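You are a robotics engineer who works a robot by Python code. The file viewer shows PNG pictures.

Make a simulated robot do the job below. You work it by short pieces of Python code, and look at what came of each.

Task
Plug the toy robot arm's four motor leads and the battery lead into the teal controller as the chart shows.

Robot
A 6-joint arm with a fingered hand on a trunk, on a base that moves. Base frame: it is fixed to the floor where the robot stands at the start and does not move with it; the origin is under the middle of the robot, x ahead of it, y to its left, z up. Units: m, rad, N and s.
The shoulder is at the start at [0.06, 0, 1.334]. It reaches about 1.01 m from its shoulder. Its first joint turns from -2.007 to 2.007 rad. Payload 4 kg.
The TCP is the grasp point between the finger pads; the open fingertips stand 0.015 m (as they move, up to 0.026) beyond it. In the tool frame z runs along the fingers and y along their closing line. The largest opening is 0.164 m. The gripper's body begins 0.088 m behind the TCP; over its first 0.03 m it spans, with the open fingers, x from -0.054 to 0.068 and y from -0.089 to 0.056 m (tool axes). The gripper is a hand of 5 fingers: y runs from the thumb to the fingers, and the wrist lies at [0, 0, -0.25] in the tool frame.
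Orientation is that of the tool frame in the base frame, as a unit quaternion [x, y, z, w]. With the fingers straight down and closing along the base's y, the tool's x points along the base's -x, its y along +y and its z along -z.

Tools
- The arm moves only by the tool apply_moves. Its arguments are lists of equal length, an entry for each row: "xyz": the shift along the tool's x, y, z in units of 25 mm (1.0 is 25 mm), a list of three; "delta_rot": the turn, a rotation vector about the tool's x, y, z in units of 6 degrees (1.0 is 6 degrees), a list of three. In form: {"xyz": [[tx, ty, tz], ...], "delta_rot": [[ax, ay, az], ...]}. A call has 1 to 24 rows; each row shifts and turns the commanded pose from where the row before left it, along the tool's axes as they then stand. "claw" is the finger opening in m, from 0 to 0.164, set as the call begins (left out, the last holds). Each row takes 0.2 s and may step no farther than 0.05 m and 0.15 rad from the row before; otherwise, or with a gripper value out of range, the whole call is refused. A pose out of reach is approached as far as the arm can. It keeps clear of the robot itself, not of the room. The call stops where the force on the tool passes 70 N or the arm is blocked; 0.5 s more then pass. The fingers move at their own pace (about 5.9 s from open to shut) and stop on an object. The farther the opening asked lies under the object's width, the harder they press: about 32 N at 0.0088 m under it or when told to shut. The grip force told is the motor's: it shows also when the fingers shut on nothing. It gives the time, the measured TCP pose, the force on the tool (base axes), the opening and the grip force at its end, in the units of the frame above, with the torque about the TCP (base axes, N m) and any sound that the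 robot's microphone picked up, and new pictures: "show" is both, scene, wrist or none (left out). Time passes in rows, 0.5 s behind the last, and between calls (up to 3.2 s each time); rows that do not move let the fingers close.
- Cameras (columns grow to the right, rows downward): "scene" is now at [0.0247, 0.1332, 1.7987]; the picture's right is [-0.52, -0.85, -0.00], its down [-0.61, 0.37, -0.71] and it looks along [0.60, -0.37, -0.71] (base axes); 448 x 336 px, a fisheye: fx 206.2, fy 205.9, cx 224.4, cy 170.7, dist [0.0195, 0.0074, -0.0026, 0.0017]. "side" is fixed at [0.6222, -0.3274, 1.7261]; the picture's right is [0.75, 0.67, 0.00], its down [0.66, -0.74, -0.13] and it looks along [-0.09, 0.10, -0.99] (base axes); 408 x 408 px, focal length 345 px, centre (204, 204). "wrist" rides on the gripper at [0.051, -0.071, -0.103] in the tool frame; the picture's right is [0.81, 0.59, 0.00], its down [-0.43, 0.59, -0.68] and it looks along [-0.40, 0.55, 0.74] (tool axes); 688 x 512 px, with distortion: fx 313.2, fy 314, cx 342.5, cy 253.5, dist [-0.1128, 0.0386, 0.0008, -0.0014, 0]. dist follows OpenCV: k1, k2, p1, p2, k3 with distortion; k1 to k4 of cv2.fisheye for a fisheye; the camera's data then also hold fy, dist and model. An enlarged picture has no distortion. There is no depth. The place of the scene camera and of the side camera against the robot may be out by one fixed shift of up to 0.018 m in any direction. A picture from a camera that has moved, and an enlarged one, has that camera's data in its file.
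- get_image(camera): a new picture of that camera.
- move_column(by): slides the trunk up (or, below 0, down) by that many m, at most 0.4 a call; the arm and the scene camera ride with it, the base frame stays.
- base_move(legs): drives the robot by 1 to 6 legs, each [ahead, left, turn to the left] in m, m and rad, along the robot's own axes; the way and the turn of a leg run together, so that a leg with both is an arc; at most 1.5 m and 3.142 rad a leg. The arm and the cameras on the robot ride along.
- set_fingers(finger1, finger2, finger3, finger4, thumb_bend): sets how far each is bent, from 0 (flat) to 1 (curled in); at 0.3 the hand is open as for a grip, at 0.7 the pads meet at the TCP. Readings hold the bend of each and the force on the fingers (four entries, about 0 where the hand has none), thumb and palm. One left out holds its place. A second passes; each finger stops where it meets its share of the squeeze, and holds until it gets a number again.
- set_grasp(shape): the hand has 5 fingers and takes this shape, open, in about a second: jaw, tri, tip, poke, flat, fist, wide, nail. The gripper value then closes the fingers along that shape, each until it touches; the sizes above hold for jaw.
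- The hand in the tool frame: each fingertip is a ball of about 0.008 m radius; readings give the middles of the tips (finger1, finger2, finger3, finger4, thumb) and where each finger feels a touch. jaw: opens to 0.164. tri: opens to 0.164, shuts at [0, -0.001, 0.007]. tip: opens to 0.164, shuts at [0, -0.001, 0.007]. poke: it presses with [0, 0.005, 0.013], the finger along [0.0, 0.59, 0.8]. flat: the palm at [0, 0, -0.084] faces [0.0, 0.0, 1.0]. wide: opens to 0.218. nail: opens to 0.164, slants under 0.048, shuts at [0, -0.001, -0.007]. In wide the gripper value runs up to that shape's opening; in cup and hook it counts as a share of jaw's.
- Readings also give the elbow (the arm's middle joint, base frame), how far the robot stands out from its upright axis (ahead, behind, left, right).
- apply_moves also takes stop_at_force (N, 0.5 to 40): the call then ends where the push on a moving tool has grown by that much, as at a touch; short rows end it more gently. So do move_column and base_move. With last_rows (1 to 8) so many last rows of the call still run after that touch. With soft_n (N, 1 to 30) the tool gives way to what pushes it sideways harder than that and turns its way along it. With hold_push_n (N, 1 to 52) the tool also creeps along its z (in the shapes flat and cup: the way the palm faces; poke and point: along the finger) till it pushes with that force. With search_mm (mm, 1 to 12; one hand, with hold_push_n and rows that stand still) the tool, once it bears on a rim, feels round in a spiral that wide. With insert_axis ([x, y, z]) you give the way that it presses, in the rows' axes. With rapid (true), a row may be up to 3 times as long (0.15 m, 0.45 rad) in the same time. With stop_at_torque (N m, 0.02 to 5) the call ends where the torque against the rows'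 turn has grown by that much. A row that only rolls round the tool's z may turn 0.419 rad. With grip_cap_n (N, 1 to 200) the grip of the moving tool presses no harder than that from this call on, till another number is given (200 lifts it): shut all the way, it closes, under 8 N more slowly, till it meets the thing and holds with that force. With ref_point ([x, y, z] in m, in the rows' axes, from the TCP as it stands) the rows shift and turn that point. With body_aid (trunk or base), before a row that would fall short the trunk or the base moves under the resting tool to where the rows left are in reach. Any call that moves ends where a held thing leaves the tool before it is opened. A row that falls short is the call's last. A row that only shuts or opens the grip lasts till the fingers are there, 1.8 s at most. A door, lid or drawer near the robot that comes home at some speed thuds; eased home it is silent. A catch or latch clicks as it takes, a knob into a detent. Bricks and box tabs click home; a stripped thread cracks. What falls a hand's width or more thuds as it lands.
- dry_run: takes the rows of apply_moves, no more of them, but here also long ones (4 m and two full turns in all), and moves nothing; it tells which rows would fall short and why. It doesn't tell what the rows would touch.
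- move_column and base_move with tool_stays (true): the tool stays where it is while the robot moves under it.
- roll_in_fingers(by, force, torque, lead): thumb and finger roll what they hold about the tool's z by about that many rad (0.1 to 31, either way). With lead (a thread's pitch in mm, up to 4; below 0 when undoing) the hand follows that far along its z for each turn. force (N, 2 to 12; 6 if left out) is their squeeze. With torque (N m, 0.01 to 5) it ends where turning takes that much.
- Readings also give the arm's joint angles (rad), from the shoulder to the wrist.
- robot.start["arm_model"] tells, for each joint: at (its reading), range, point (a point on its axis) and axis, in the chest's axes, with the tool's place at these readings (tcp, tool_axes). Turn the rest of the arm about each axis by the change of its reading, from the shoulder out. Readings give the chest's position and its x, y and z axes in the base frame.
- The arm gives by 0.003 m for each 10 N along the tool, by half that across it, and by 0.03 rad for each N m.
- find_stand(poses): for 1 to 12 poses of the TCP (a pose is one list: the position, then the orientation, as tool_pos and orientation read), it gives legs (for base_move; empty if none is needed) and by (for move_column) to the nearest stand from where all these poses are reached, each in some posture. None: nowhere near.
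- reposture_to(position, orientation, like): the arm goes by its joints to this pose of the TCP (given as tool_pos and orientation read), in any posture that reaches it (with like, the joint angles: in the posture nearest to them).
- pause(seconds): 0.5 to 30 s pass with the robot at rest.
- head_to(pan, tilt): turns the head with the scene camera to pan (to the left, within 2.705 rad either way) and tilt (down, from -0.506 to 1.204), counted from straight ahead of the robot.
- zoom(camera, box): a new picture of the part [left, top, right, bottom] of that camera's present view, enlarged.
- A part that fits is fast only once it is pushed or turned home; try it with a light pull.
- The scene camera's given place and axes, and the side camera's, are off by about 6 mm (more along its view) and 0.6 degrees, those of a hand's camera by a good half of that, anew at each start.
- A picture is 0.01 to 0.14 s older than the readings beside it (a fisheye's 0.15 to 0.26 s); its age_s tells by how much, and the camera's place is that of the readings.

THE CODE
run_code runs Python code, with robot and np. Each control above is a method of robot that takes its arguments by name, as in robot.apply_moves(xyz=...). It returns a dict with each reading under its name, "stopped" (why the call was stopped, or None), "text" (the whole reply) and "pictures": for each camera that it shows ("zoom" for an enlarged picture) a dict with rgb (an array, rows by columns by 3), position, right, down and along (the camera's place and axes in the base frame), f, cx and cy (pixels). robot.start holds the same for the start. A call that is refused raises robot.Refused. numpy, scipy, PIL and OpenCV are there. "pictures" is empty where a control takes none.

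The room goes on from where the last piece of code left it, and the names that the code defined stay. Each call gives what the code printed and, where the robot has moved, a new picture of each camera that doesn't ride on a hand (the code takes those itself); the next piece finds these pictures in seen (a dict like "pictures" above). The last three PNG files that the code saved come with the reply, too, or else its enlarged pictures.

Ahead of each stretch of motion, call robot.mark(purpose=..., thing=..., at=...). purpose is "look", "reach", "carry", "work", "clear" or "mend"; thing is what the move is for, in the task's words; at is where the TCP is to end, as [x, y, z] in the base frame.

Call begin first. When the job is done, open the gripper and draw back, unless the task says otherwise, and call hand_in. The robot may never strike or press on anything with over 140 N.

Request:
begin()

```text
The code runs in /workdir/runs/start0.
clock: 0.0
tool_pos: [0.2527, -0.406, 1.0488]
orientation: [0.001, 1.0, 0.0, -0.001]
force: [0.7, -0.1, -0.7]
wrist_torque: [0.02, 0.0, -0.03]
gripper_width: 0.1639
gripper_force: 0.1
shape: jaw
bend: [0.3, 0.3, 0.3, 0.3, 0.3]
finger forces: [0.0, 0.0, 0.1, 0.0, 0.0, 0.0]
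fingertips: [[0.0843, -0.0278, 0.0073], [0.0526, 0.0719, 0.0069], [-0.0536, 0.0731, 0.0065], [-0.0853, -0.0284, 0.0067], [-0.0001, -0.0897, 0.0073]]
joint angles: [1.127, 0.503, 0.0, 2.089, 0.0, 0.55, -2.698]
elbow: [0.148, -0.1839, 1.6239]
trunk travel left (down, up): [-0.862, 0.128]
robot x, y, heading: [0.0007, -0.0024, -0.0]
stands out: [0.349, 0.308, 0.308, 0.505]
chest position: [0.0012, -0.0013, 1.3327]
chest axes: [[1.0, 0.0, -0.0004], [0.0, 1.0, 0.0008], [0.0004, -0.0008, 1.0]]
head pan, tilt: [-0.545, 0.787]
at 0 s; pictures: scene, side
```

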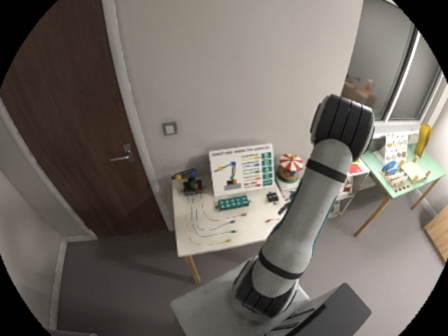

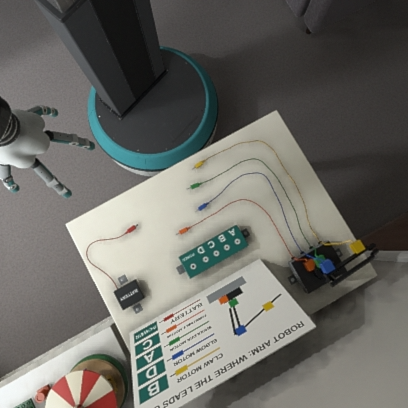

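```python
from PIL import Image
def save(p,name):
    Image.fromarray(p['rgb']).save(name)
print(robot.start.keys())
print(robot.start['arm_model'])
r=robot.zoom(camera='scene',box=[200,135,290,215]); save(r['pictures']['zoom'],'a.png')
print(r['text'])
print({k:v for k,v in r['pictures']['zoom'].items() if k!='rgb'})
r=robot.zoom(camera='side',box=[110,250,320,408]); save(r['pictures']['zoom'],'b.png')
r=robot.zoom(camera='side',box=[110,140,270,300]); save(r['pictures']['zoom'],'c.png')
print({k:v for k,v in r['pictures']['zoom'].items() if k!='rgb'})
```

```text
dict_keys(['stopped', 'text', 'clock', 'tool_pos', 'orientation', 'force', 'wrist_torque', 'gripper_width', 'gripper_force', 'shape', 'bend', 'finger forces', 'fingertips', 'joint angles', 'elbow', 'trunk travel left (down, up)', 'robot x, y, heading', 'stands out', 'chest position', 'chest axes', 'head pan, tilt', 'pictures', 'arm_model'])
{'at': [1.12748, 0.50265, 0.0, 2.08968, -0.00017, 0.54943, -2.69793], 'range': [[-1.95477, 1.95477], [-0.31416, 2.70526], [0.0, 0.0], [0.03491, 2.56563], [-2.86234, 2.86234], [-1.41372, 1.41372], [-3.00197, 3.00197]], 'point': [[0.0595, 0.001, -0.0996], [0.0594, 0.001, 0.0004], [0.0813, -0.045, 0.0931], [0.1469, -0.1831, 0.2909], [0.1901, -0.2742, 0.201], [0.2518, -0.404, -0.0333], [0.2518, -0.4041, -0.1033]], 'axis': [[0.0004, -0.0008, -1.0], [0.9033, 0.429, 0.0001], [0.0, 0.0, 0.0], [0.9033, 0.429, 0.0001], [0.2243, -0.4722, -0.8524], [0.9032, 0.4291, 0.0], [0.0003, -0.0007, -1.0]], 'slides': [False, False, False, False, False, False, False], 'tcp': [0.2519, -0.4042, -0.2834], 'tool_axes': [[-1.0, 0.0001, -0.0003], [0.0001, 1.0, -0.0007], [0.0003, -0.0007, -1.0]]}
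4.78 times; it has an f, cx and cy of its own
{'position': array([0.0247, 0.1332, 1.7987]), 'right': array([-5.186e-01, -8.550e-01, -4.000e-04]), 'down': array([-0.6055,  0.3676, -0.7059]), 'along': array([ 0.6037, -0.3658, -0.7083]), 'f': 985.7, 'cx': 118.8, 'cy': 201.9, 'age_s': 0.207}
{'position': array([ 0.6222, -0.3274,  1.7261]), 'right': array([0.7461, 0.6658, 0.    ]), 'down': array([ 0.6602, -0.7397, -0.1303]), 'along': array([-0.0867,  0.0972, -0.9915]), 'f': 880.6, 'cx': 239.7, 'cy': 163.2, 'age_s': 0.125}
at 0 s; pictures: a.png, b.png, c.png
```

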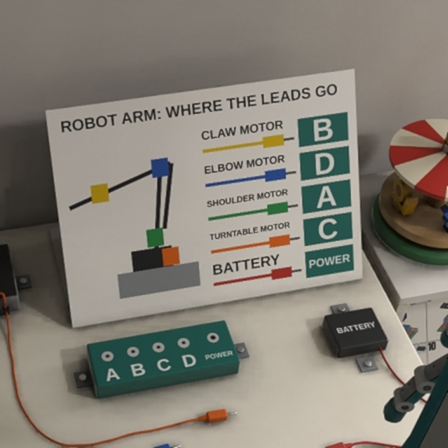

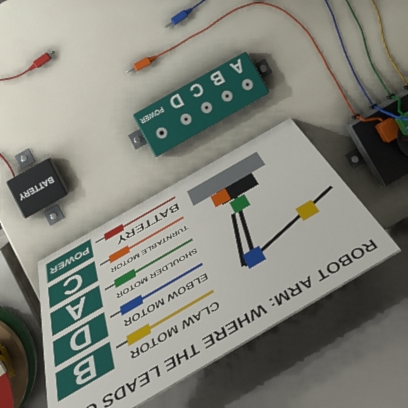

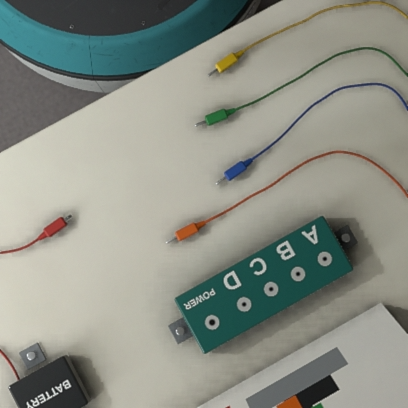

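```python
Z={}
def zoom(cam,box,name=None):
    r=robot.zoom(camera=cam,box=list(box)); p=r['pictures']['zoom']
    if name:
        im=Image.fromarray(p['rgb']); im=im.resize((im.width*2,im.height*2),Image.BICUBIC); im.save(name+'.png'); Z[name]=p
    return p
zoom('side',[170,150,260,240],'s1')
zoom('side',[280,215,390,325],'s2')
zoom('scene',[205,188,280,250],'c1')
for k in Z: print(k,Z[k]['rgb'].shape,{a:v for a,v in Z[k].items() if a!='rgb'})
```

```text
s1 (408, 408, 3) {'position': array([ 0.6222, -0.3274,  1.7261]), 'right': array([0.7461, 0.6658, 0.    ]), 'down': array([ 0.6602, -0.7397, -0.1303]), 'along': array([-0.0867,  0.0972, -0.9915]), 'f': 1565.5, 'cx': 154.1, 'cy': 244.8, 'age_s': 0.125}
s2 (408, 408, 3) {'position': array([ 0.6222, -0.3274,  1.7261]), 'right': array([0.7461, 0.6658, 0.    ]), 'down': array([ 0.6602, -0.7397, -0.1303]), 'along': array([-0.0867,  0.0972, -0.9915]), 'f': 1280.8, 'cx': -281.9, 'cy': -40.8, 'age_s': 0.125}
c1 (448, 448, 3) {'position': array([0.0247, 0.1332, 1.7987]), 'right': array([-5.186e-01, -8.550e-01, -4.000e-04]), 'down': array([-0.6055,  0.3676, -0.7059]), 'along': array([ 0.6037, -0.3658, -0.7083]), 'f': 1152.6, 'cx': 113.6, 'cy': -63.4, 'age_s': 0.207}
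at 0 s; pictures: s1.png, s2.png, c1.png
```

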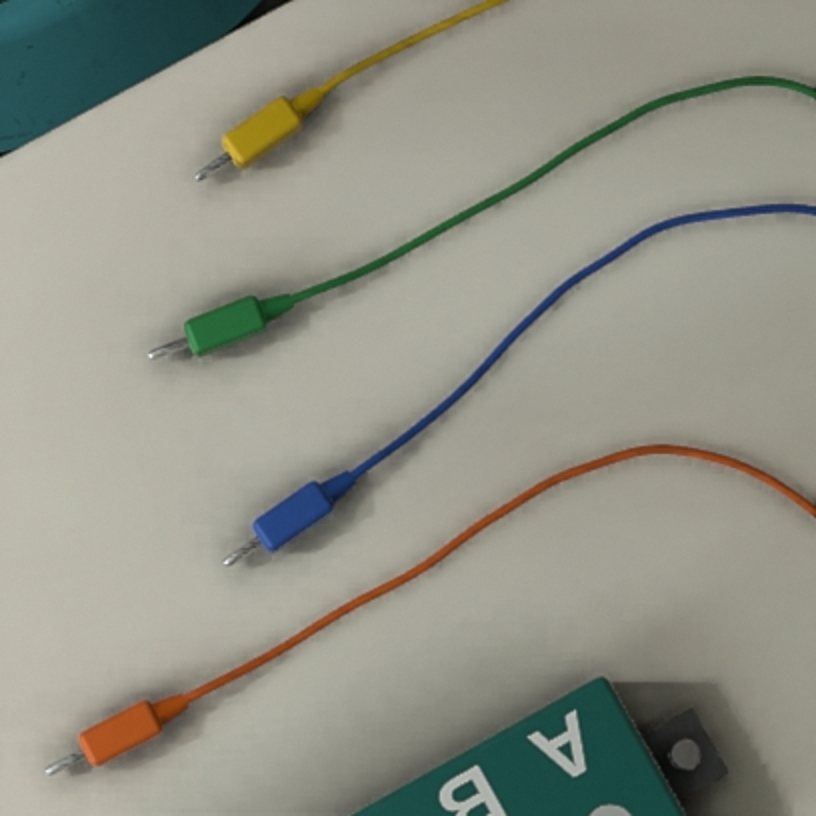

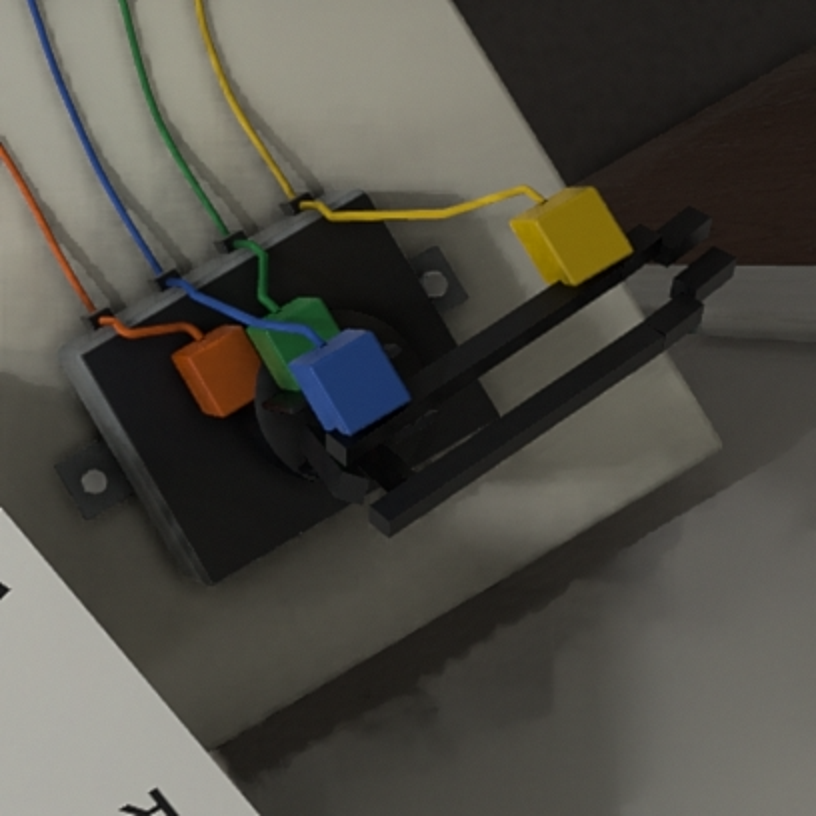

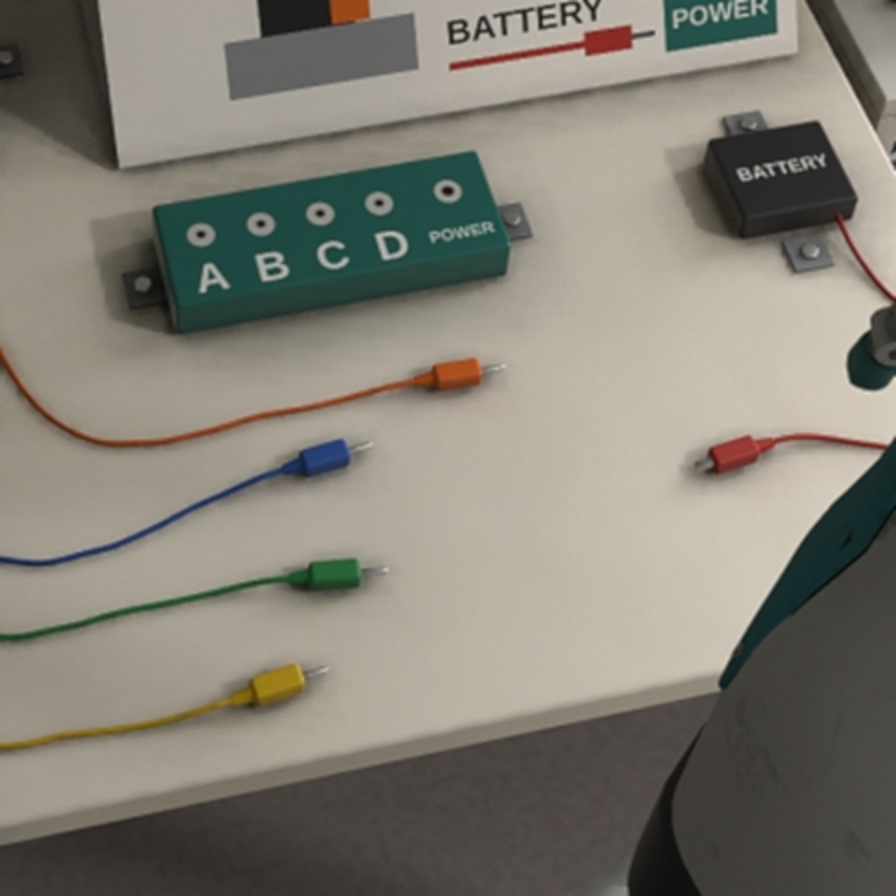

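```python
zoom('side',[172,215,252,295],'s3')
zoom('side',[80,205,160,285],'s4')
r=robot.get_image(camera='wrist'); save(r['pictures']['wrist'],'w.png')
print({k:v for k,v in r['pictures']['wrist'].items() if k!='rgb'})
for k in ['s3','s4']: print(k,Z[k]['rgb'].shape,{a:v for a,v in Z[k].items() if a!='rgb'})
```

```text
{'position': array([ 0.201 , -0.4758,  1.1514]), 'right': array([-0.8093,  0.5874,  0.001 ]), 'down': array([0.4326, 0.5948, 0.6775]), 'along': array([ 0.3973,  0.5488, -0.7356]), 'f': 313.2, 'cx': 342.5, 'cy': 253.5, 'fy': 314.0, 'dist': array([-0.1128,  0.0386,  0.0008, -0.0014,  0.    ]), 'model': 'radial', 'age_s': 0.102}
s3 (408, 408, 3) {'position': array([ 0.6222, -0.3274,  1.7261]), 'right': array([0.7461, 0.6658, 0.    ]), 'down': array([ 0.6602, -0.7397, -0.1303]), 'along': array([-0.0867,  0.0972, -0.9915]), 'f': 1761.2, 'cx': 163.2, 'cy': -56.1, 'age_s': 0.125}
s4 (408, 408, 3) {'position': array([ 0.6222, -0.3274,  1.7261]), 'right': array([0.7461, 0.6658, 0.    ]), 'down': array([ 0.6602, -0.7397, -0.1303]), 'along': array([-0.0867,  0.0972, -0.9915]), 'f': 1761.2, 'cx': 632.4, 'cy': -5.1, 'age_s': 0.125}
at 0 s; pictures: s3.png, s4.png, w.png
```

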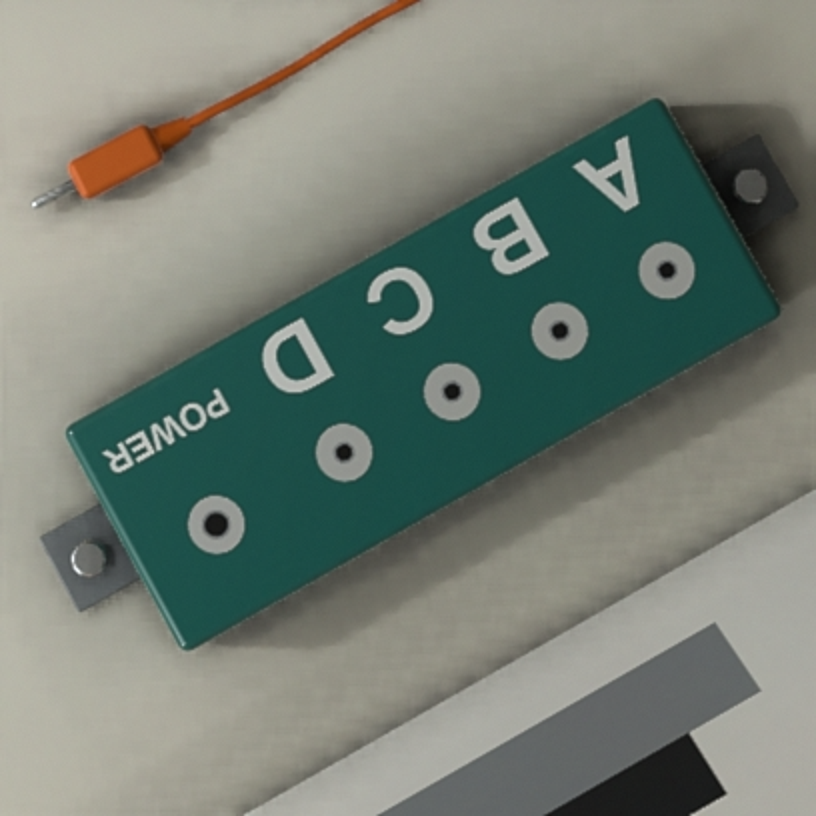

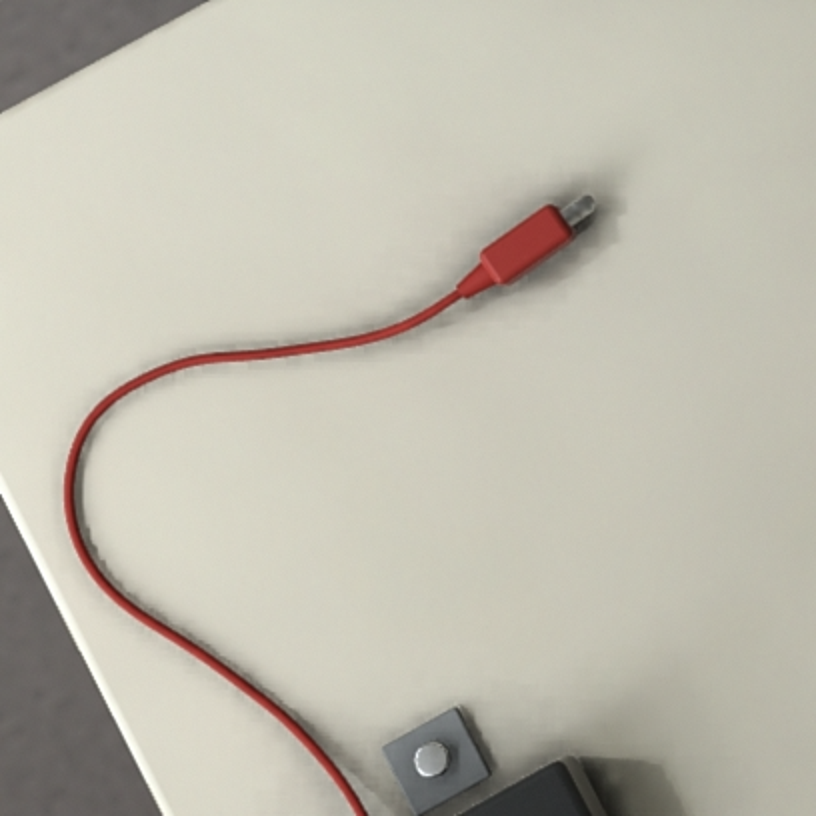

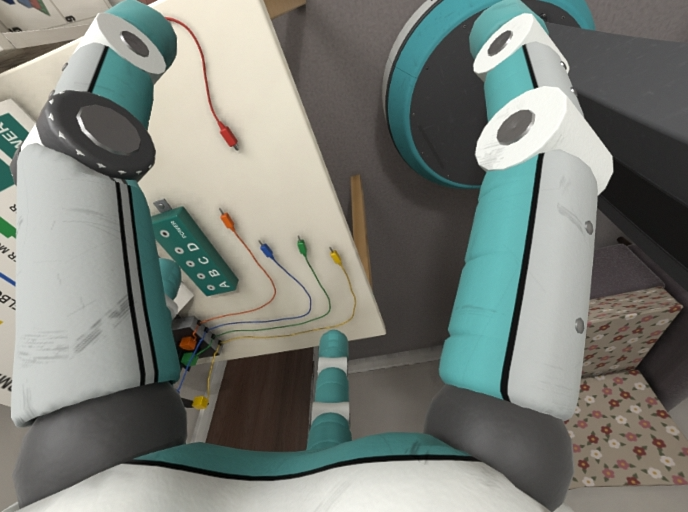

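```python
zoom('wrist',[140,180,260,300],'w1')
zoom('wrist',[240,190,360,310],'w2')
zoom('wrist',[170,80,290,200],'w3')
for k in ['w1','w2','w3']: print(k,Z[k]['rgb'].shape,{a:v for a,v in Z[k].items() if a!='rgb'})
```

```text
w1 (510, 688, 3) {'position': array([ 0.201 , -0.4758,  1.1514]), 'right': array([-0.8093,  0.5874,  0.001 ]), 'down': array([0.4326, 0.5948, 0.6775]), 'along': array([ 0.3973,  0.5488, -0.7356]), 'f': 1273.1, 'cx': 944.0, 'cy': 312.9, 'age_s': 0.102}
w2 (510, 688, 3) {'position': array([ 0.201 , -0.4758,  1.1514]), 'right': array([-0.8093,  0.5874,  0.001 ]), 'down': array([0.4326, 0.5948, 0.6775]), 'along': array([ 0.3973,  0.5488, -0.7356]), 'f': 1313.7, 'cx': 525.1, 'cy': 270.1, 'age_s': 0.102}
w3 (510, 688, 3) {'position': array([ 0.201 , -0.4758,  1.1514]), 'right': array([-0.8093,  0.5874,  0.001 ]), 'down': array([0.4326, 0.5948, 0.6775]), 'along': array([ 0.3973,  0.5488, -0.7356]), 'f': 1224.9, 'cx': 804.8, 'cy': 719.8, 'age_s': 0.102}
at 0 s; pictures: w1.png, w2.png, w3.png
```

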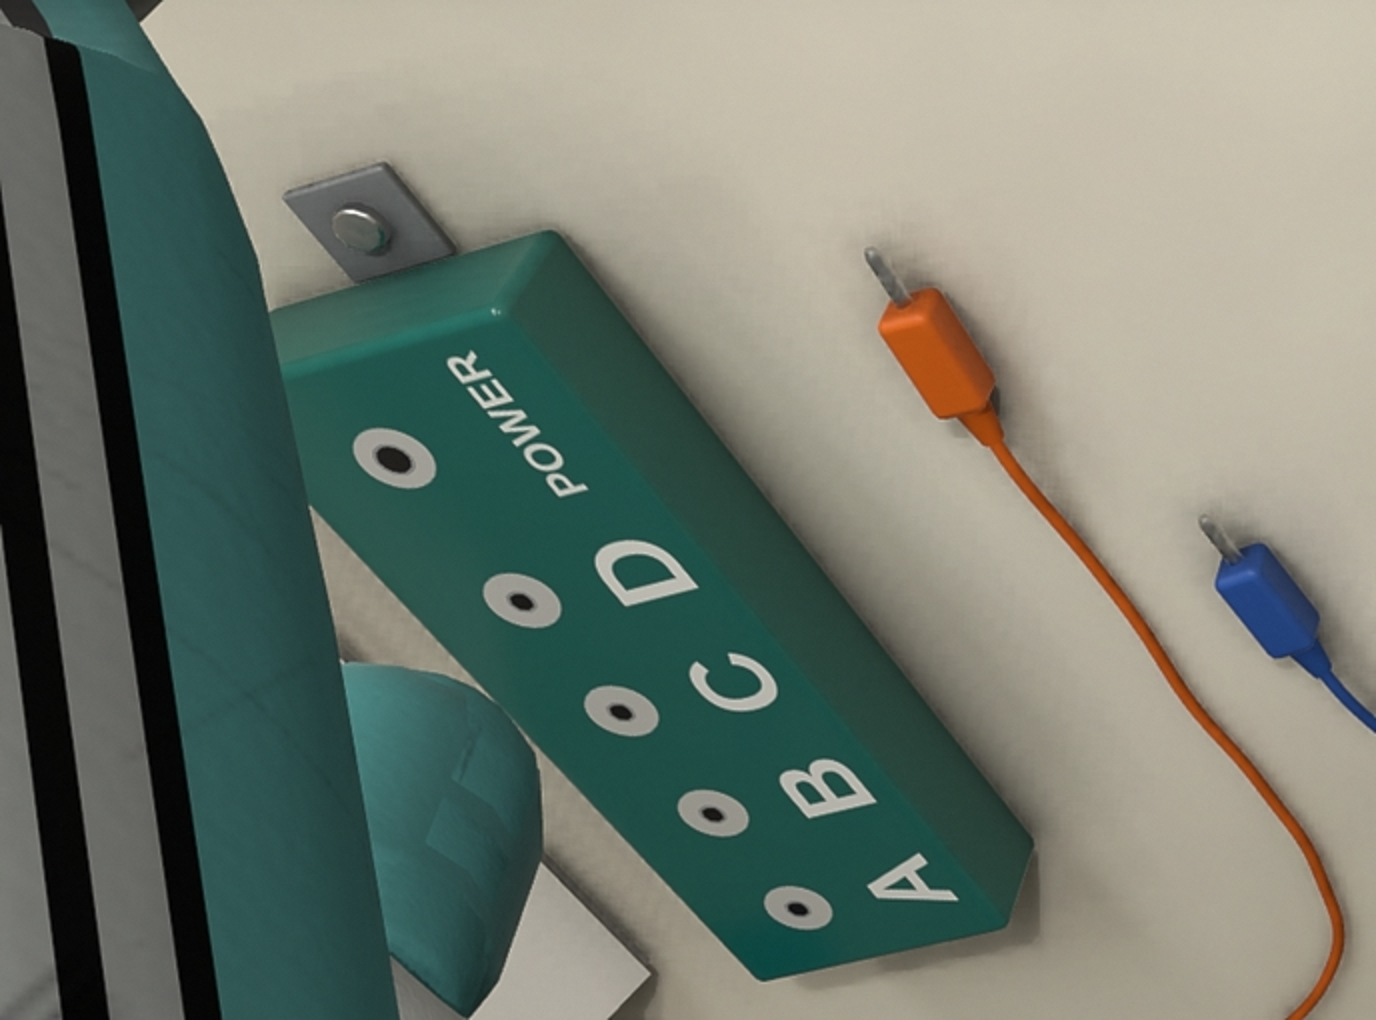

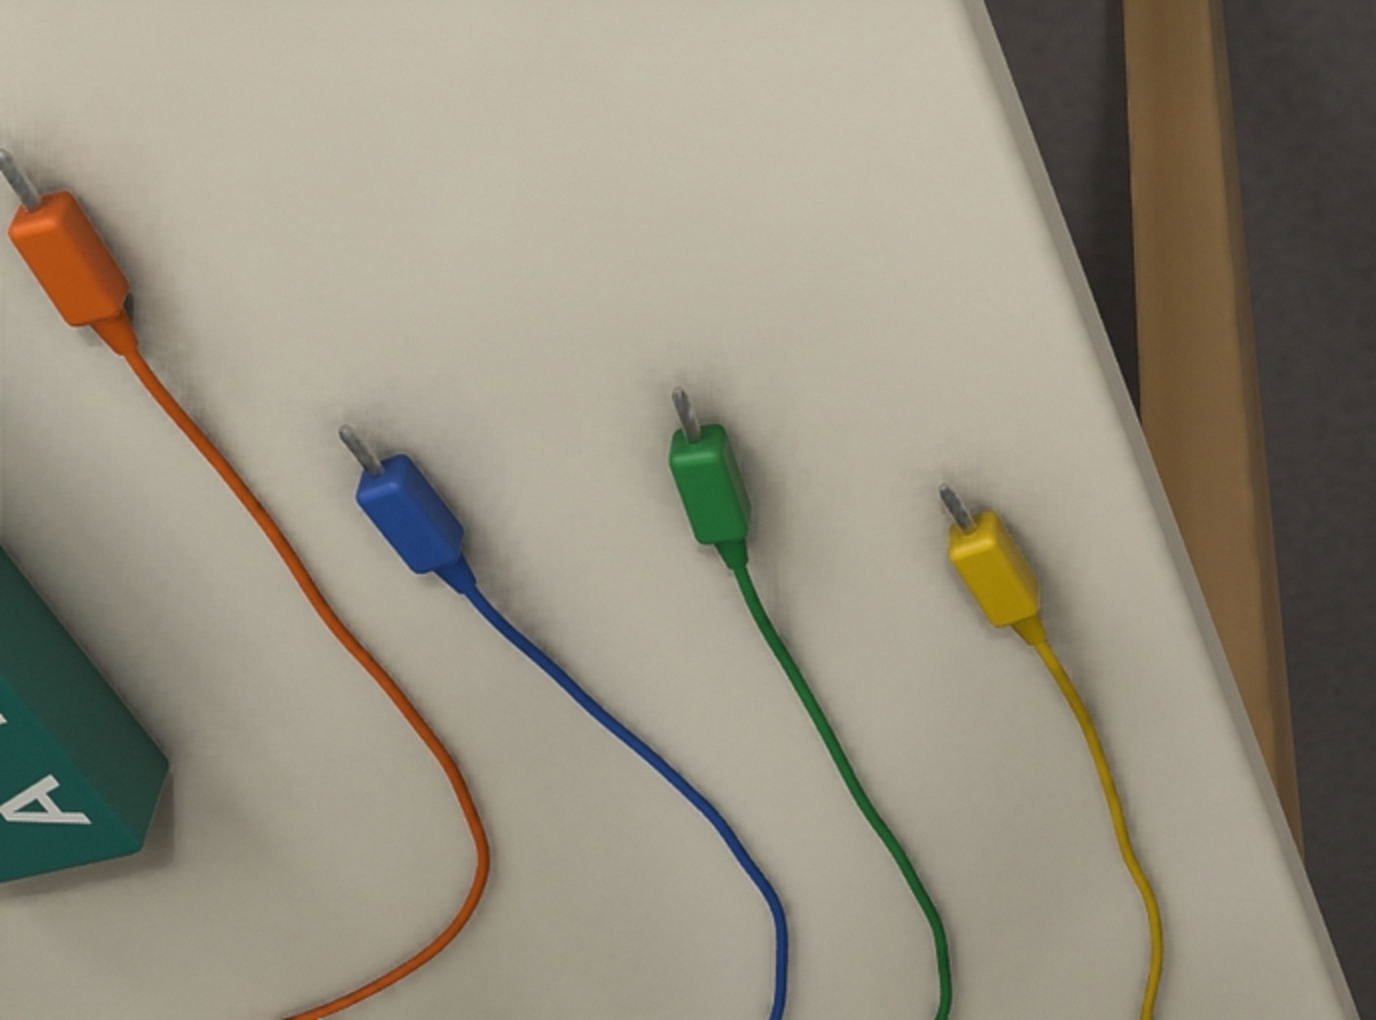

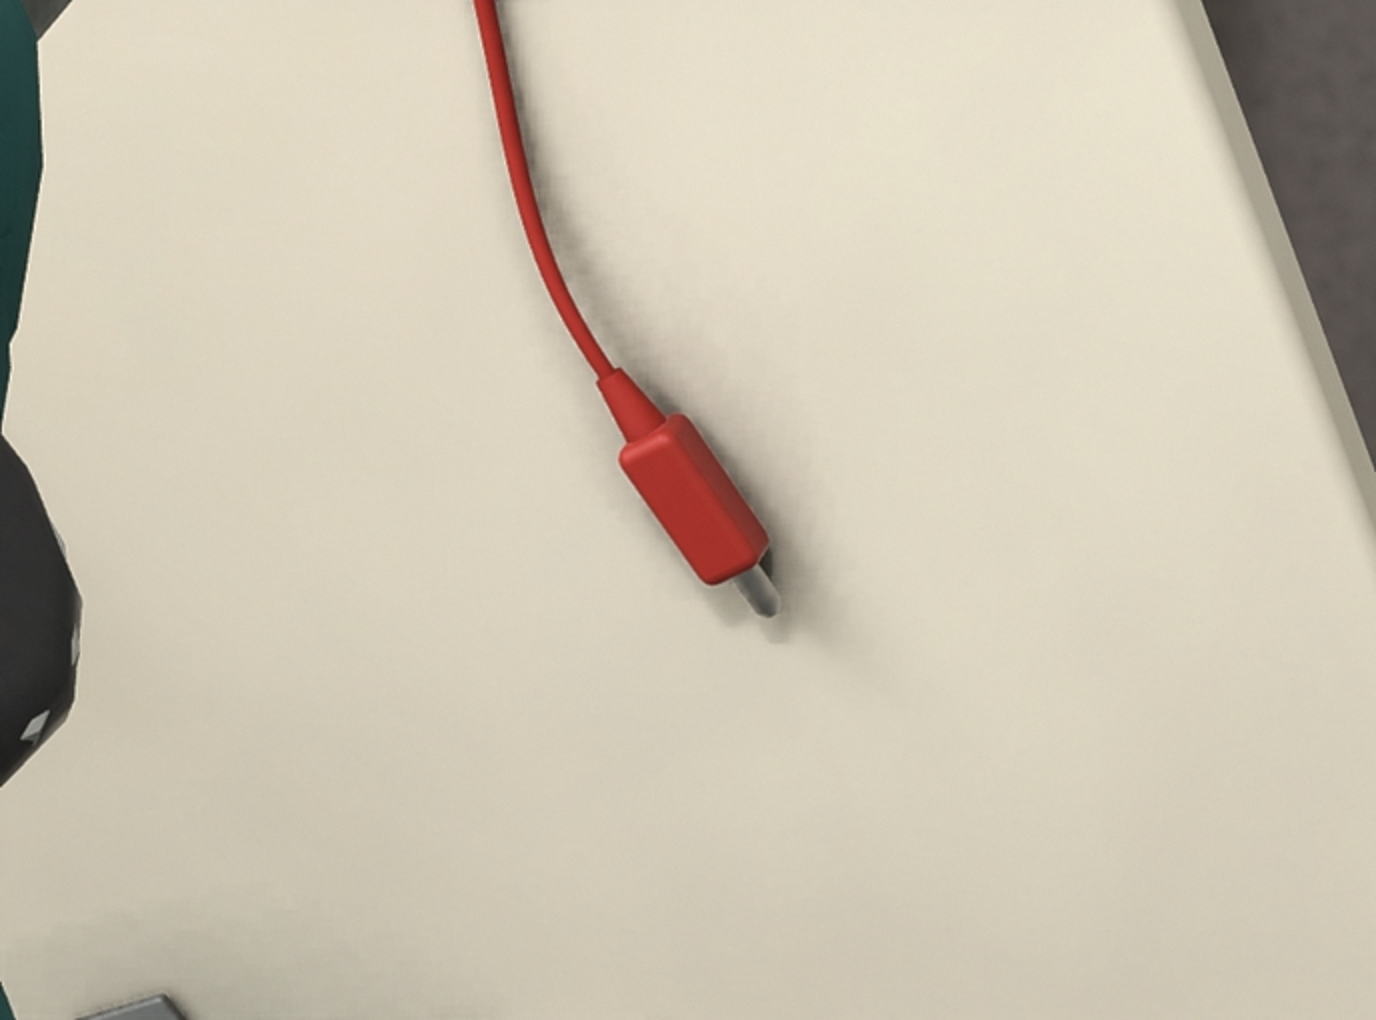

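```python
np.set_printoptions(precision=4,suppress=True,linewidth=160)
from scipy.spatial.transform import Rotation as Rot
from scipy.optimize import least_squares
def ray(p,u,v,s=2):
    # u,v in the saved (s times) picture
    u=u/s; v=v/s
    d=p['along']+p['right']*(u-p['cx'])/p['f']+p['down']*(v-p['cy'])/p['f']
    return np.array(p['position']),d/np.linalg.norm(d)
def tri(rays):
    A=np.zeros((3,3));b=np.zeros(3)
    for o,d in rays:
        M=np.eye(3)-np.outer(d,d);A+=M;b+=M@o
    x=np.linalg.solve(A,b)
    return x,[round(np.linalg.norm(np.cross(x-o,d))*1000,1) for o,d in rays]
def onz(r,z):
    o,d=r;return o+d*(z-o[2])/d[2]
obs={
'A':[('s3',667,270),('c1',201,234),('w1',798,909)],
'B':[('s3',559.5,330.5),('c1',261,224),('w1',713,814)],
'C':[('s3',452,391.5),('c1',320,213.5),('w1',621,712)],
'D':[('s3',344,452.5),('c1',379,203),('w1',522,602)],
'P':[('s3',216,524.5),('c1',448,191),('w1',394,459)],
'o_tip':[('s1',47,771),('c1',505,367),('w1',870,250)],
'b_tip':[('s1',224,563),('c1',372,444),('w2',344,428)],
'g_tip':[('s1',149,355),('c1',388,570),('w2',677,390)],
'y_tip':[('s1',196,179),('c1',328,669),('w2',943,487)],
'r_tip':[('s4',594,200),('c1',696,466),('w3',771,613)],
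'o_tail':[('s1',186,702),('c1',416,381),('w2',129,349)],
'b_tail':[('s1',352,477),('c1',284,468),('w2',468,587)],
'g_tail':[('s1',292,301),('c1',290,578),('w2',738,566)],
'y_tail':[('s1',322,92),('c1',234,700),('w2',1038,641)],
'r_tail':[('s4',461,292),('c1',774,443),('w3',609,375)],
}
for k,o in obs.items():
    rs=[ray(Z[n],u,v) for n,u,v in o]
    print(k,*tri(rs),'| side+wrist',*tri([rs[0],rs[2]]),'| side+scene',*tri(rs[:2]))
```

```text
A [ 0.6811 -0.2507  0.7504] [np.float64(4.2), np.float64(3.0), np.float64(4.4)] | side+wrist [ 0.679  -0.2522  0.7516] [np.float64(3.8), np.float64(3.8)] | side+scene [ 0.6782 -0.2477  0.7575] [np.float64(1.7), np.float64(1.7)]
B [ 0.6699 -0.283   0.7501] [np.float64(4.2), np.float64(3.0), np.float64(4.6)] | side+wrist [ 0.6677 -0.2844  0.7515] [np.float64(4.0), np.float64(4.0)] | side+scene [ 0.6671 -0.2797  0.7572] [np.float64(1.6), np.float64(1.6)]
C [ 0.6589 -0.3153  0.7499] [np.float64(4.4), np.float64(3.2), np.float64(4.8)] | side+wrist [ 0.6566 -0.3167  0.7514] [np.float64(4.1), np.float64(4.1)] | side+scene [ 0.6561 -0.3115  0.7572] [np.float64(1.7), np.float64(1.7)]
D [ 0.6477 -0.3475  0.75  ] [np.float64(4.4), np.float64(3.3), np.float64(5.0)] | side+wrist [ 0.6454 -0.3489  0.7514] [np.float64(4.3), np.float64(4.3)] | side+scene [ 0.645  -0.3434  0.7575] [np.float64(1.6), np.float64(1.6)]
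P [ 0.6345 -0.3856  0.7499] [np.float64(4.5), np.float64(3.4), np.float64(5.3)] | side+wrist [ 0.6322 -0.3869  0.7513] [np.float64(4.5), np.float64(4.5)] | side+scene [ 0.6319 -0.381   0.7577] [np.float64(1.4), np.float64(1.4)]
o_tip [ 0.536  -0.3554  0.7249] [np.float64(4.6), np.float64(3.0), np.float64(4.9)] | side+wrist [ 0.5343 -0.3564  0.7256] [np.float64(4.5), np.float64(4.5)] | side+scene [ 0.5341 -0.3511  0.7333] [np.float64(1.0), np.float64(1.0)]
b_tip [ 0.5338 -0.2674  0.7247] [np.float64(4.3), np.float64(3.2), np.float64(4.1)] | side+wrist [ 0.532  -0.2685  0.7252] [np.float64(3.8), np.float64(3.8)] | side+scene [ 0.532  -0.2643  0.7332] [np.float64(1.5), np.float64(1.5)]
g_tip [ 0.47   -0.2336  0.7245] [np.float64(4.3), np.float64(2.7), np.float64(3.9)] | side+wrist [ 0.4687 -0.234   0.7238] [np.float64(3.8), np.float64(3.8)] | side+scene [ 0.4686 -0.2309  0.7332] [np.float64(0.9), np.float64(0.9)]
y_tip [ 0.442  -0.1793  0.7237] [np.float64(3.7), np.float64(2.7), np.float64(3.2)] | side+wrist [ 0.4407 -0.1796  0.7229] [np.float64(3.1), np.float64(3.1)] | side+scene [ 0.441  -0.1774  0.7315] [np.float64(1.1), np.float64(1.1)]
r_tip [ 0.4353 -0.4053  0.7242] [np.float64(5.0), np.float64(3.1), np.float64(5.3)] | side+wrist [ 0.4337 -0.406   0.724 ] [np.float64(4.9), np.float64(4.9)] | side+scene [ 0.4344 -0.4002  0.7334] [np.float64(0.6), np.float64(0.6)]
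o_tail [ 0.554  -0.3089  0.7247] [np.float64(3.9), np.float64(2.6), np.float64(3.9)] | side+wrist [ 0.5525 -0.3097  0.725 ] [np.float64(3.6), np.float64(3.6)] | side+scene [ 0.5523 -0.3057  0.7323] [np.float64(1.0), np.float64(1.0)]
b_tail [ 0.5456 -0.2192  0.7255] [np.float64(3.8), np.float64(2.8), np.float64(3.5)] | side+wrist [ 0.5441 -0.2197  0.725 ] [np.float64(3.3), np.float64(3.3)] | side+scene [ 0.5438 -0.2169  0.7338] [np.float64(1.1), np.float64(1.1)]
g_tail [ 0.4923 -0.1887  0.725 ] [np.float64(3.4), np.float64(2.2), np.float64(3.0)] | side+wrist [ 0.4912 -0.1891  0.7246] [np.float64(3.0), np.float64(3.0)] | side+scene [ 0.491  -0.1869  0.7319] [np.float64(0.9), np.float64(0.9)]
y_tail [ 0.4526 -0.1306  0.7249] [np.float64(3.2), np.float64(1.9), np.float64(2.6)] | side+wrist [ 0.4519 -0.1299  0.7231] [np.float64(2.7), np.float64(2.7)] | side+scene [ 0.4518 -0.1293  0.7319] [np.float64(0.2), np.float64(0.2)]
r_tail [ 0.4248 -0.4494  0.7245] [np.float64(4.8), np.float64(3.0), np.float64(5.5)] | side+wrist [ 0.4232 -0.4502  0.7249] [np.float64(4.9), np.float64(4.9)] | side+scene [ 0.4241 -0.4441  0.7328] [np.float64(0.5), np.float64(0.5)]
at 0 s; pictures: none, as the robot has not moved
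```

```python
zoom('scene',[160,135,320,275],'c2')
zoom('side',[0,90,408,408],'s5')
zoom('scene',[165,160,225,220],'c3')
for k in ['c2','s5']: print(k,Z[k]['rgb'].shape,{a:v for a,v in Z[k].items() if a!='rgb'})
```

```text
c2 (448, 448, 3) {'position': array([0.0247, 0.1332, 1.7987]), 'right': array([-0.5186, -0.855 , -0.0004]), 'down': array([-0.6055,  0.3676, -0.7059]), 'along': array([ 0.6037, -0.3658, -0.7083]), 'f': 499.5, 'cx': 175.5, 'cy': 121.9, 'age_s': 0.207}
s5 (408, 408, 3) {'position': array([ 0.6222, -0.3274,  1.7261]), 'right': array([0.7461, 0.6658, 0.    ]), 'down': array([ 0.6602, -0.7397, -0.1303]), 'along': array([-0.0867,  0.0972, -0.9915]), 'f': 345.3, 'cx': 204.0, 'cy': 204.0, 'age_s': 0.125}
at 0 s; pictures: c2.png, s5.png, c3.png
```

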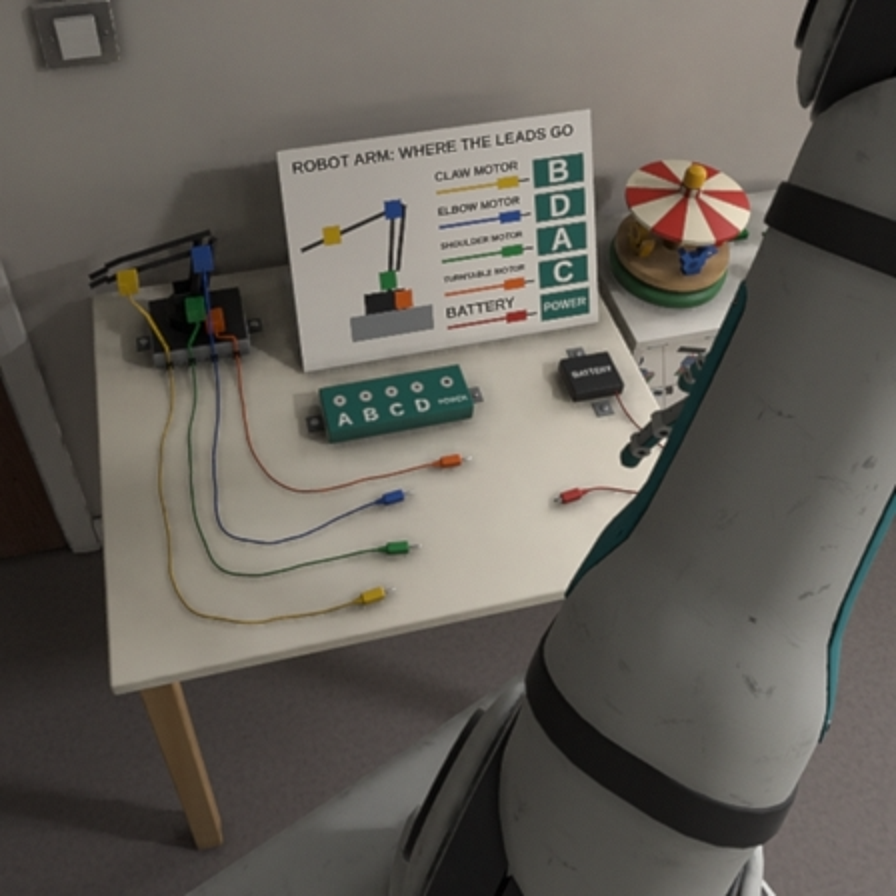

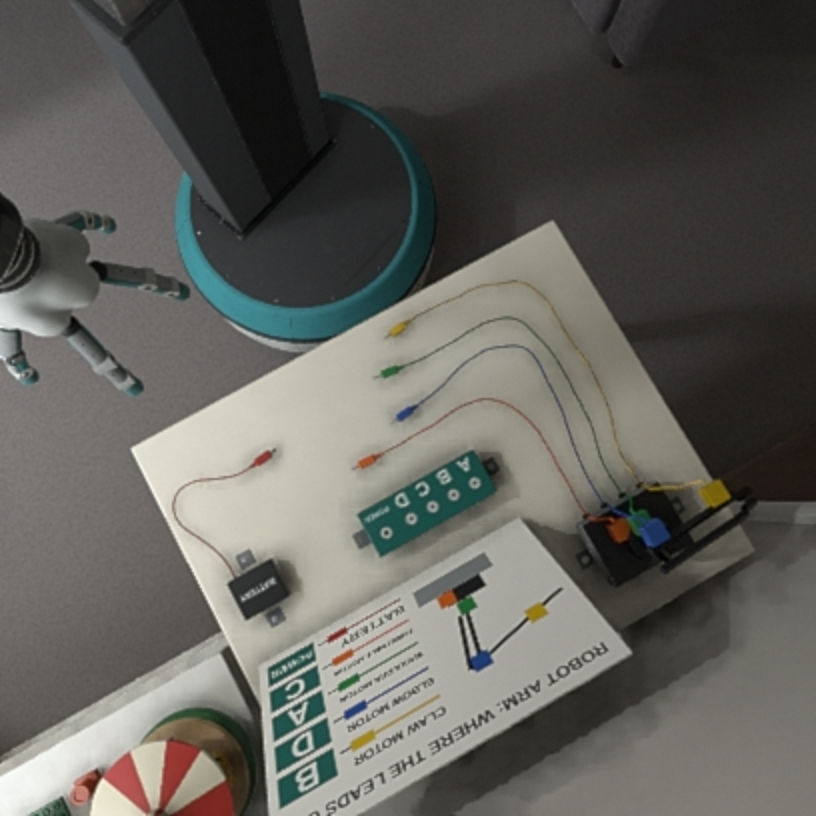

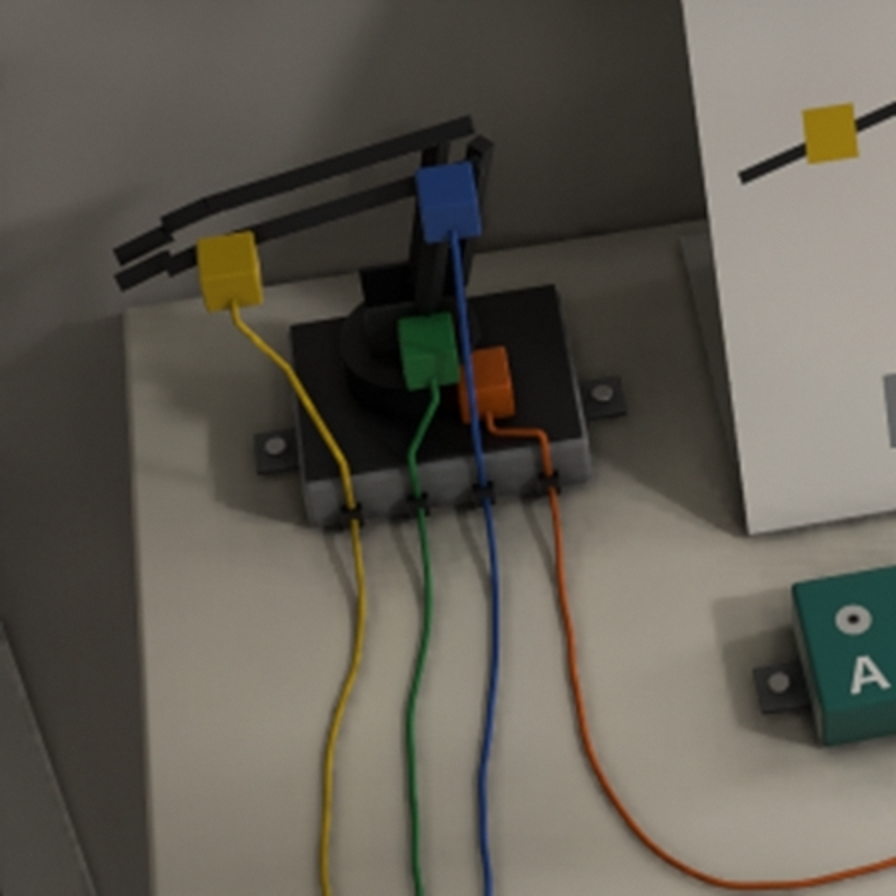

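```python
ob={'chart_bl':((521,518),(304,372)),'chart_br':((259,666),(599,321)),'chart_tl':((633,654),(277,151)),
'tab_fl':((553,221),(112,688)),'tab_bl':((752,551),(94,290)),'blue_motor':((655,531),(203,255)),'yel_motor':((716,492),(127,278)),
'caros_top':((158,816),(695,178)),'batt':((258,590),(591,372)),'clip_o':((587,516),(237,353)),'clip_y':((640,485),(169,363)),'batt_exit':((234,574),(617,395))}
for k,(a,b) in ob.items():
    print(k,*tri([ray(Z['s5'],*a),ray(Z['c2'],*b)]))
def plen(pts,z=0.73):
    P=np.array([onz(ray(Z['s5'],*p),z) for p in pts]);return np.linalg.norm(np.diff(P,axis=0),axis=1).sum()
print('orange',plen([(381,455),(440,422),(470,403),(490,399),(520,412),(550,450),(587,516)]))
print('blue',plen([(418,405),(465,362),(490,349),(520,346),(540,365),(560,410),(580,470),(602,506)]))
print('green',plen([(405,366),(480,326),(510,317),(535,332),(570,385),(600,460),(620,496)]))
print('yellow',plen([(411,320),(470,290),(510,281),(545,297),(590,370),(610,430),(640,485)]))
print('red',plen([(250,467),(230,477),(195,482),(175,500),(178,525),(215,548),(234,574)]))
print(onz(ray(Z['s5'],132,450),0.727))
```

```text
chart_bl [ 0.761  -0.2399  0.7293] [np.float64(0.6), np.float64(0.6)]
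chart_br [ 0.6217 -0.6345  0.7342] [np.float64(0.8), np.float64(0.8)]
chart_tl [ 0.9003 -0.2904  0.9916] [np.float64(1.5), np.float64(1.5)]
tab_fl [0.5083 0.1345 0.7186] [np.float64(1.3), np.float64(1.3)]
tab_bl [ 1.0361 -0.055   0.7364] [np.float64(5.5), np.float64(5.5)]
blue_motor [ 0.8644 -0.1613  0.9046] [np.float64(1.6), np.float64(1.6)]
yel_motor [ 0.8974 -0.0705  0.8821] [np.float64(2.5), np.float64(2.5)]
caros_top [ 0.6446 -0.7714  0.9182] [np.float64(5.1), np.float64(5.1)]
batt [ 0.5518 -0.5572  0.7482] [np.float64(1.5), np.float64(1.5)]
clip_o [ 0.8281 -0.1757  0.7393] [np.float64(1.8), np.float64(1.8)]
clip_y [ 0.8572 -0.091   0.7408] [np.float64(3.6), np.float64(3.6)]
batt_exit [ 0.5106 -0.5666  0.7388] [np.float64(0.6), np.float64(0.6)]
orange 0.40311721118197724
blue 0.442743870454303
green 0.4834186488054114
yellow 0.525283743014827
red 0.2639255984666131
[ 0.2776 -0.5412  0.727 ]
at 0 s; pictures: none, as the robot has not moved
```

```python
zoom('side',[0,90,110,205],'h1')
zoom('scene',[255,170,315,230],'h2')
print(robot.start['text'])
print([m for m in dir(robot) if not m.startswith('_')])
```

```text
clock: 0.0
tool_pos: [0.2527, -0.406, 1.0488]
orientation: [0.001, 1.0, 0.0, -0.001]
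force: [0.7, -0.1, -0.7]
wrist_torque: [0.02, 0.0, -0.03]
gripper_width: 0.1639
gripper_force: 0.1
shape: jaw
bend: [0.3, 0.3, 0.3, 0.3, 0.3]
finger forces: [0.0, 0.0, 0.1, 0.0, 0.0, 0.0]
fingertips: [[0.0843, -0.0278, 0.0073], [0.0526, 0.0719, 0.0069], [-0.0536, 0.0731, 0.0065], [-0.0853, -0.0284, 0.0067], [-0.0001, -0.0897, 0.0073]]
joint angles: [1.127, 0.503, 0.0, 2.089, 0.0, 0.55, -2.698]
elbow: [0.148, -0.1839, 1.6239]
trunk travel left (down, up): [-0.862, 0.128]
robot x, y, heading: [0.0007, -0.0024, -0.0]
stands out: [0.349, 0.308, 0.308, 0.505]
chest position: [0.0012, -0.0013, 1.3327]
chest axes: [[1.0, 0.0, -0.0004], [0.0, 1.0, 0.0008], [0.0004, -0.0008, 1.0]]
head pan, tilt: [-0.545, 0.787]
['Refused', 'start']
at 0 s; pictures: h1.png, h2.png
```

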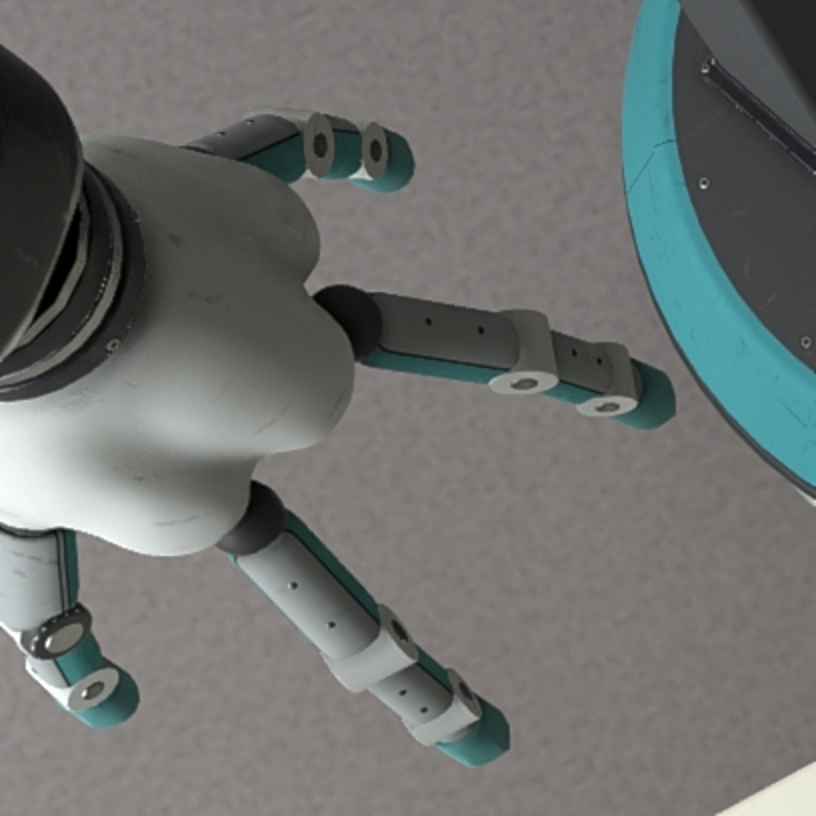

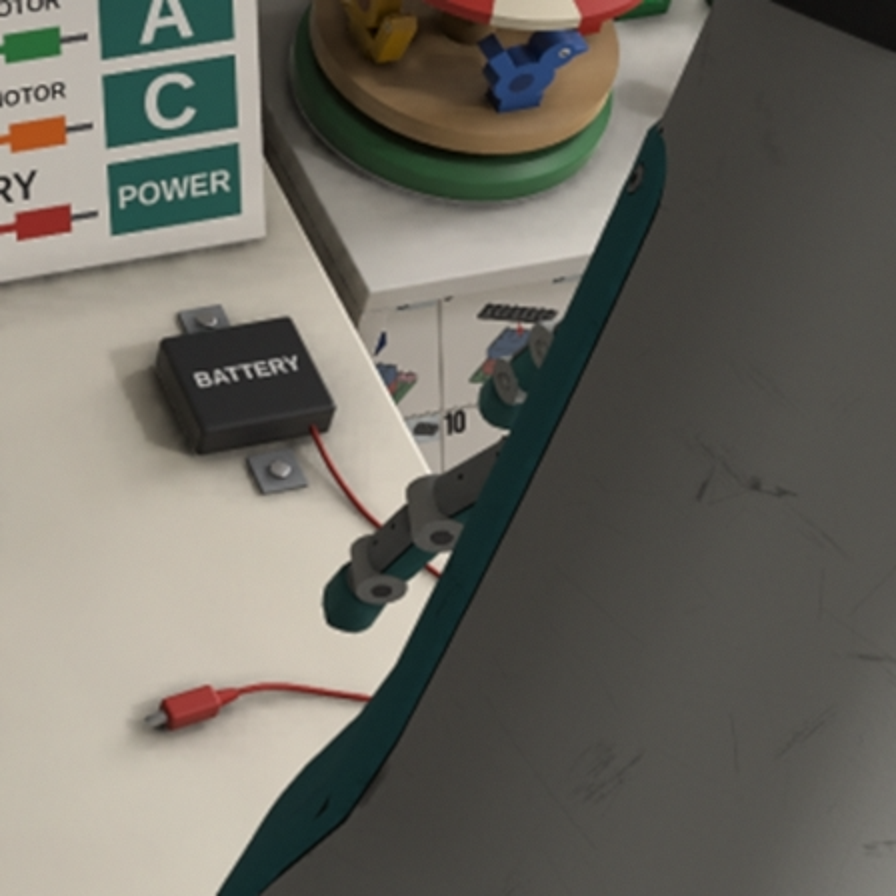

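```python
robot.mark(purpose='reach',thing='green shoulder motor lead plug',at=[0.48,-0.21,0.735])
r=robot.set_fingers(finger1=0.58,finger2=1,finger3=1,finger4=0.58,thumb_bend=1)
print(r['text'])
zoom('side',[0,90,110,205],'h1')
r=robot.get_image(camera='wrist'); save(r['pictures']['wrist'],'w.png'); print(r['text'])
```

```text
clock: 2.0
tool_pos: [0.2535, -0.4064, 1.05]
orientation: [0.001, 1.0, 0.001, -0.002]
force: [-0.8, -0.4, -0.4]
mean force: [0.01, 0.14, -0.08]
wrist_torque: [-0.01, 0.02, 0.02]
gripper_width: 0.0549
gripper_force: 0.0
shape: fingers
bend: [0.56, 0.78, 0.77, 0.56, 1.0]
finger forces: [0.0, 0.1, 0.0, 0.0, 0.0, 0.1]
fingertips: [[0.0334, -0.0107, 0.0069], [0.005, -0.0024, -0.0098], [-0.0054, -0.0031, -0.008], [-0.0345, -0.0114, 0.0066], [-0.0004, 0.0278, -0.0396]]
joint angles: [1.127, 0.501, 0.0, 2.091, 0.0, 0.552, -2.698]
elbow: [0.1457, -0.1852, 1.6246]
trunk travel left (down, up): [-0.862, 0.128]
robot x, y, heading: [0.0007, -0.0024, -0.0]
stands out: [0.326, 0.308, 0.308, 0.502]
chest position: [0.0012, -0.0013, 1.3327]
chest axes: [[1.0, 0.0, -0.0004], [0.0, 1.0, 0.0008], [0.0004, -0.0008, 1.0]]
head pan, tilt: [-0.545, 0.787]
taken
at 2 s; pictures: scene, side, h1.png, w.png
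```

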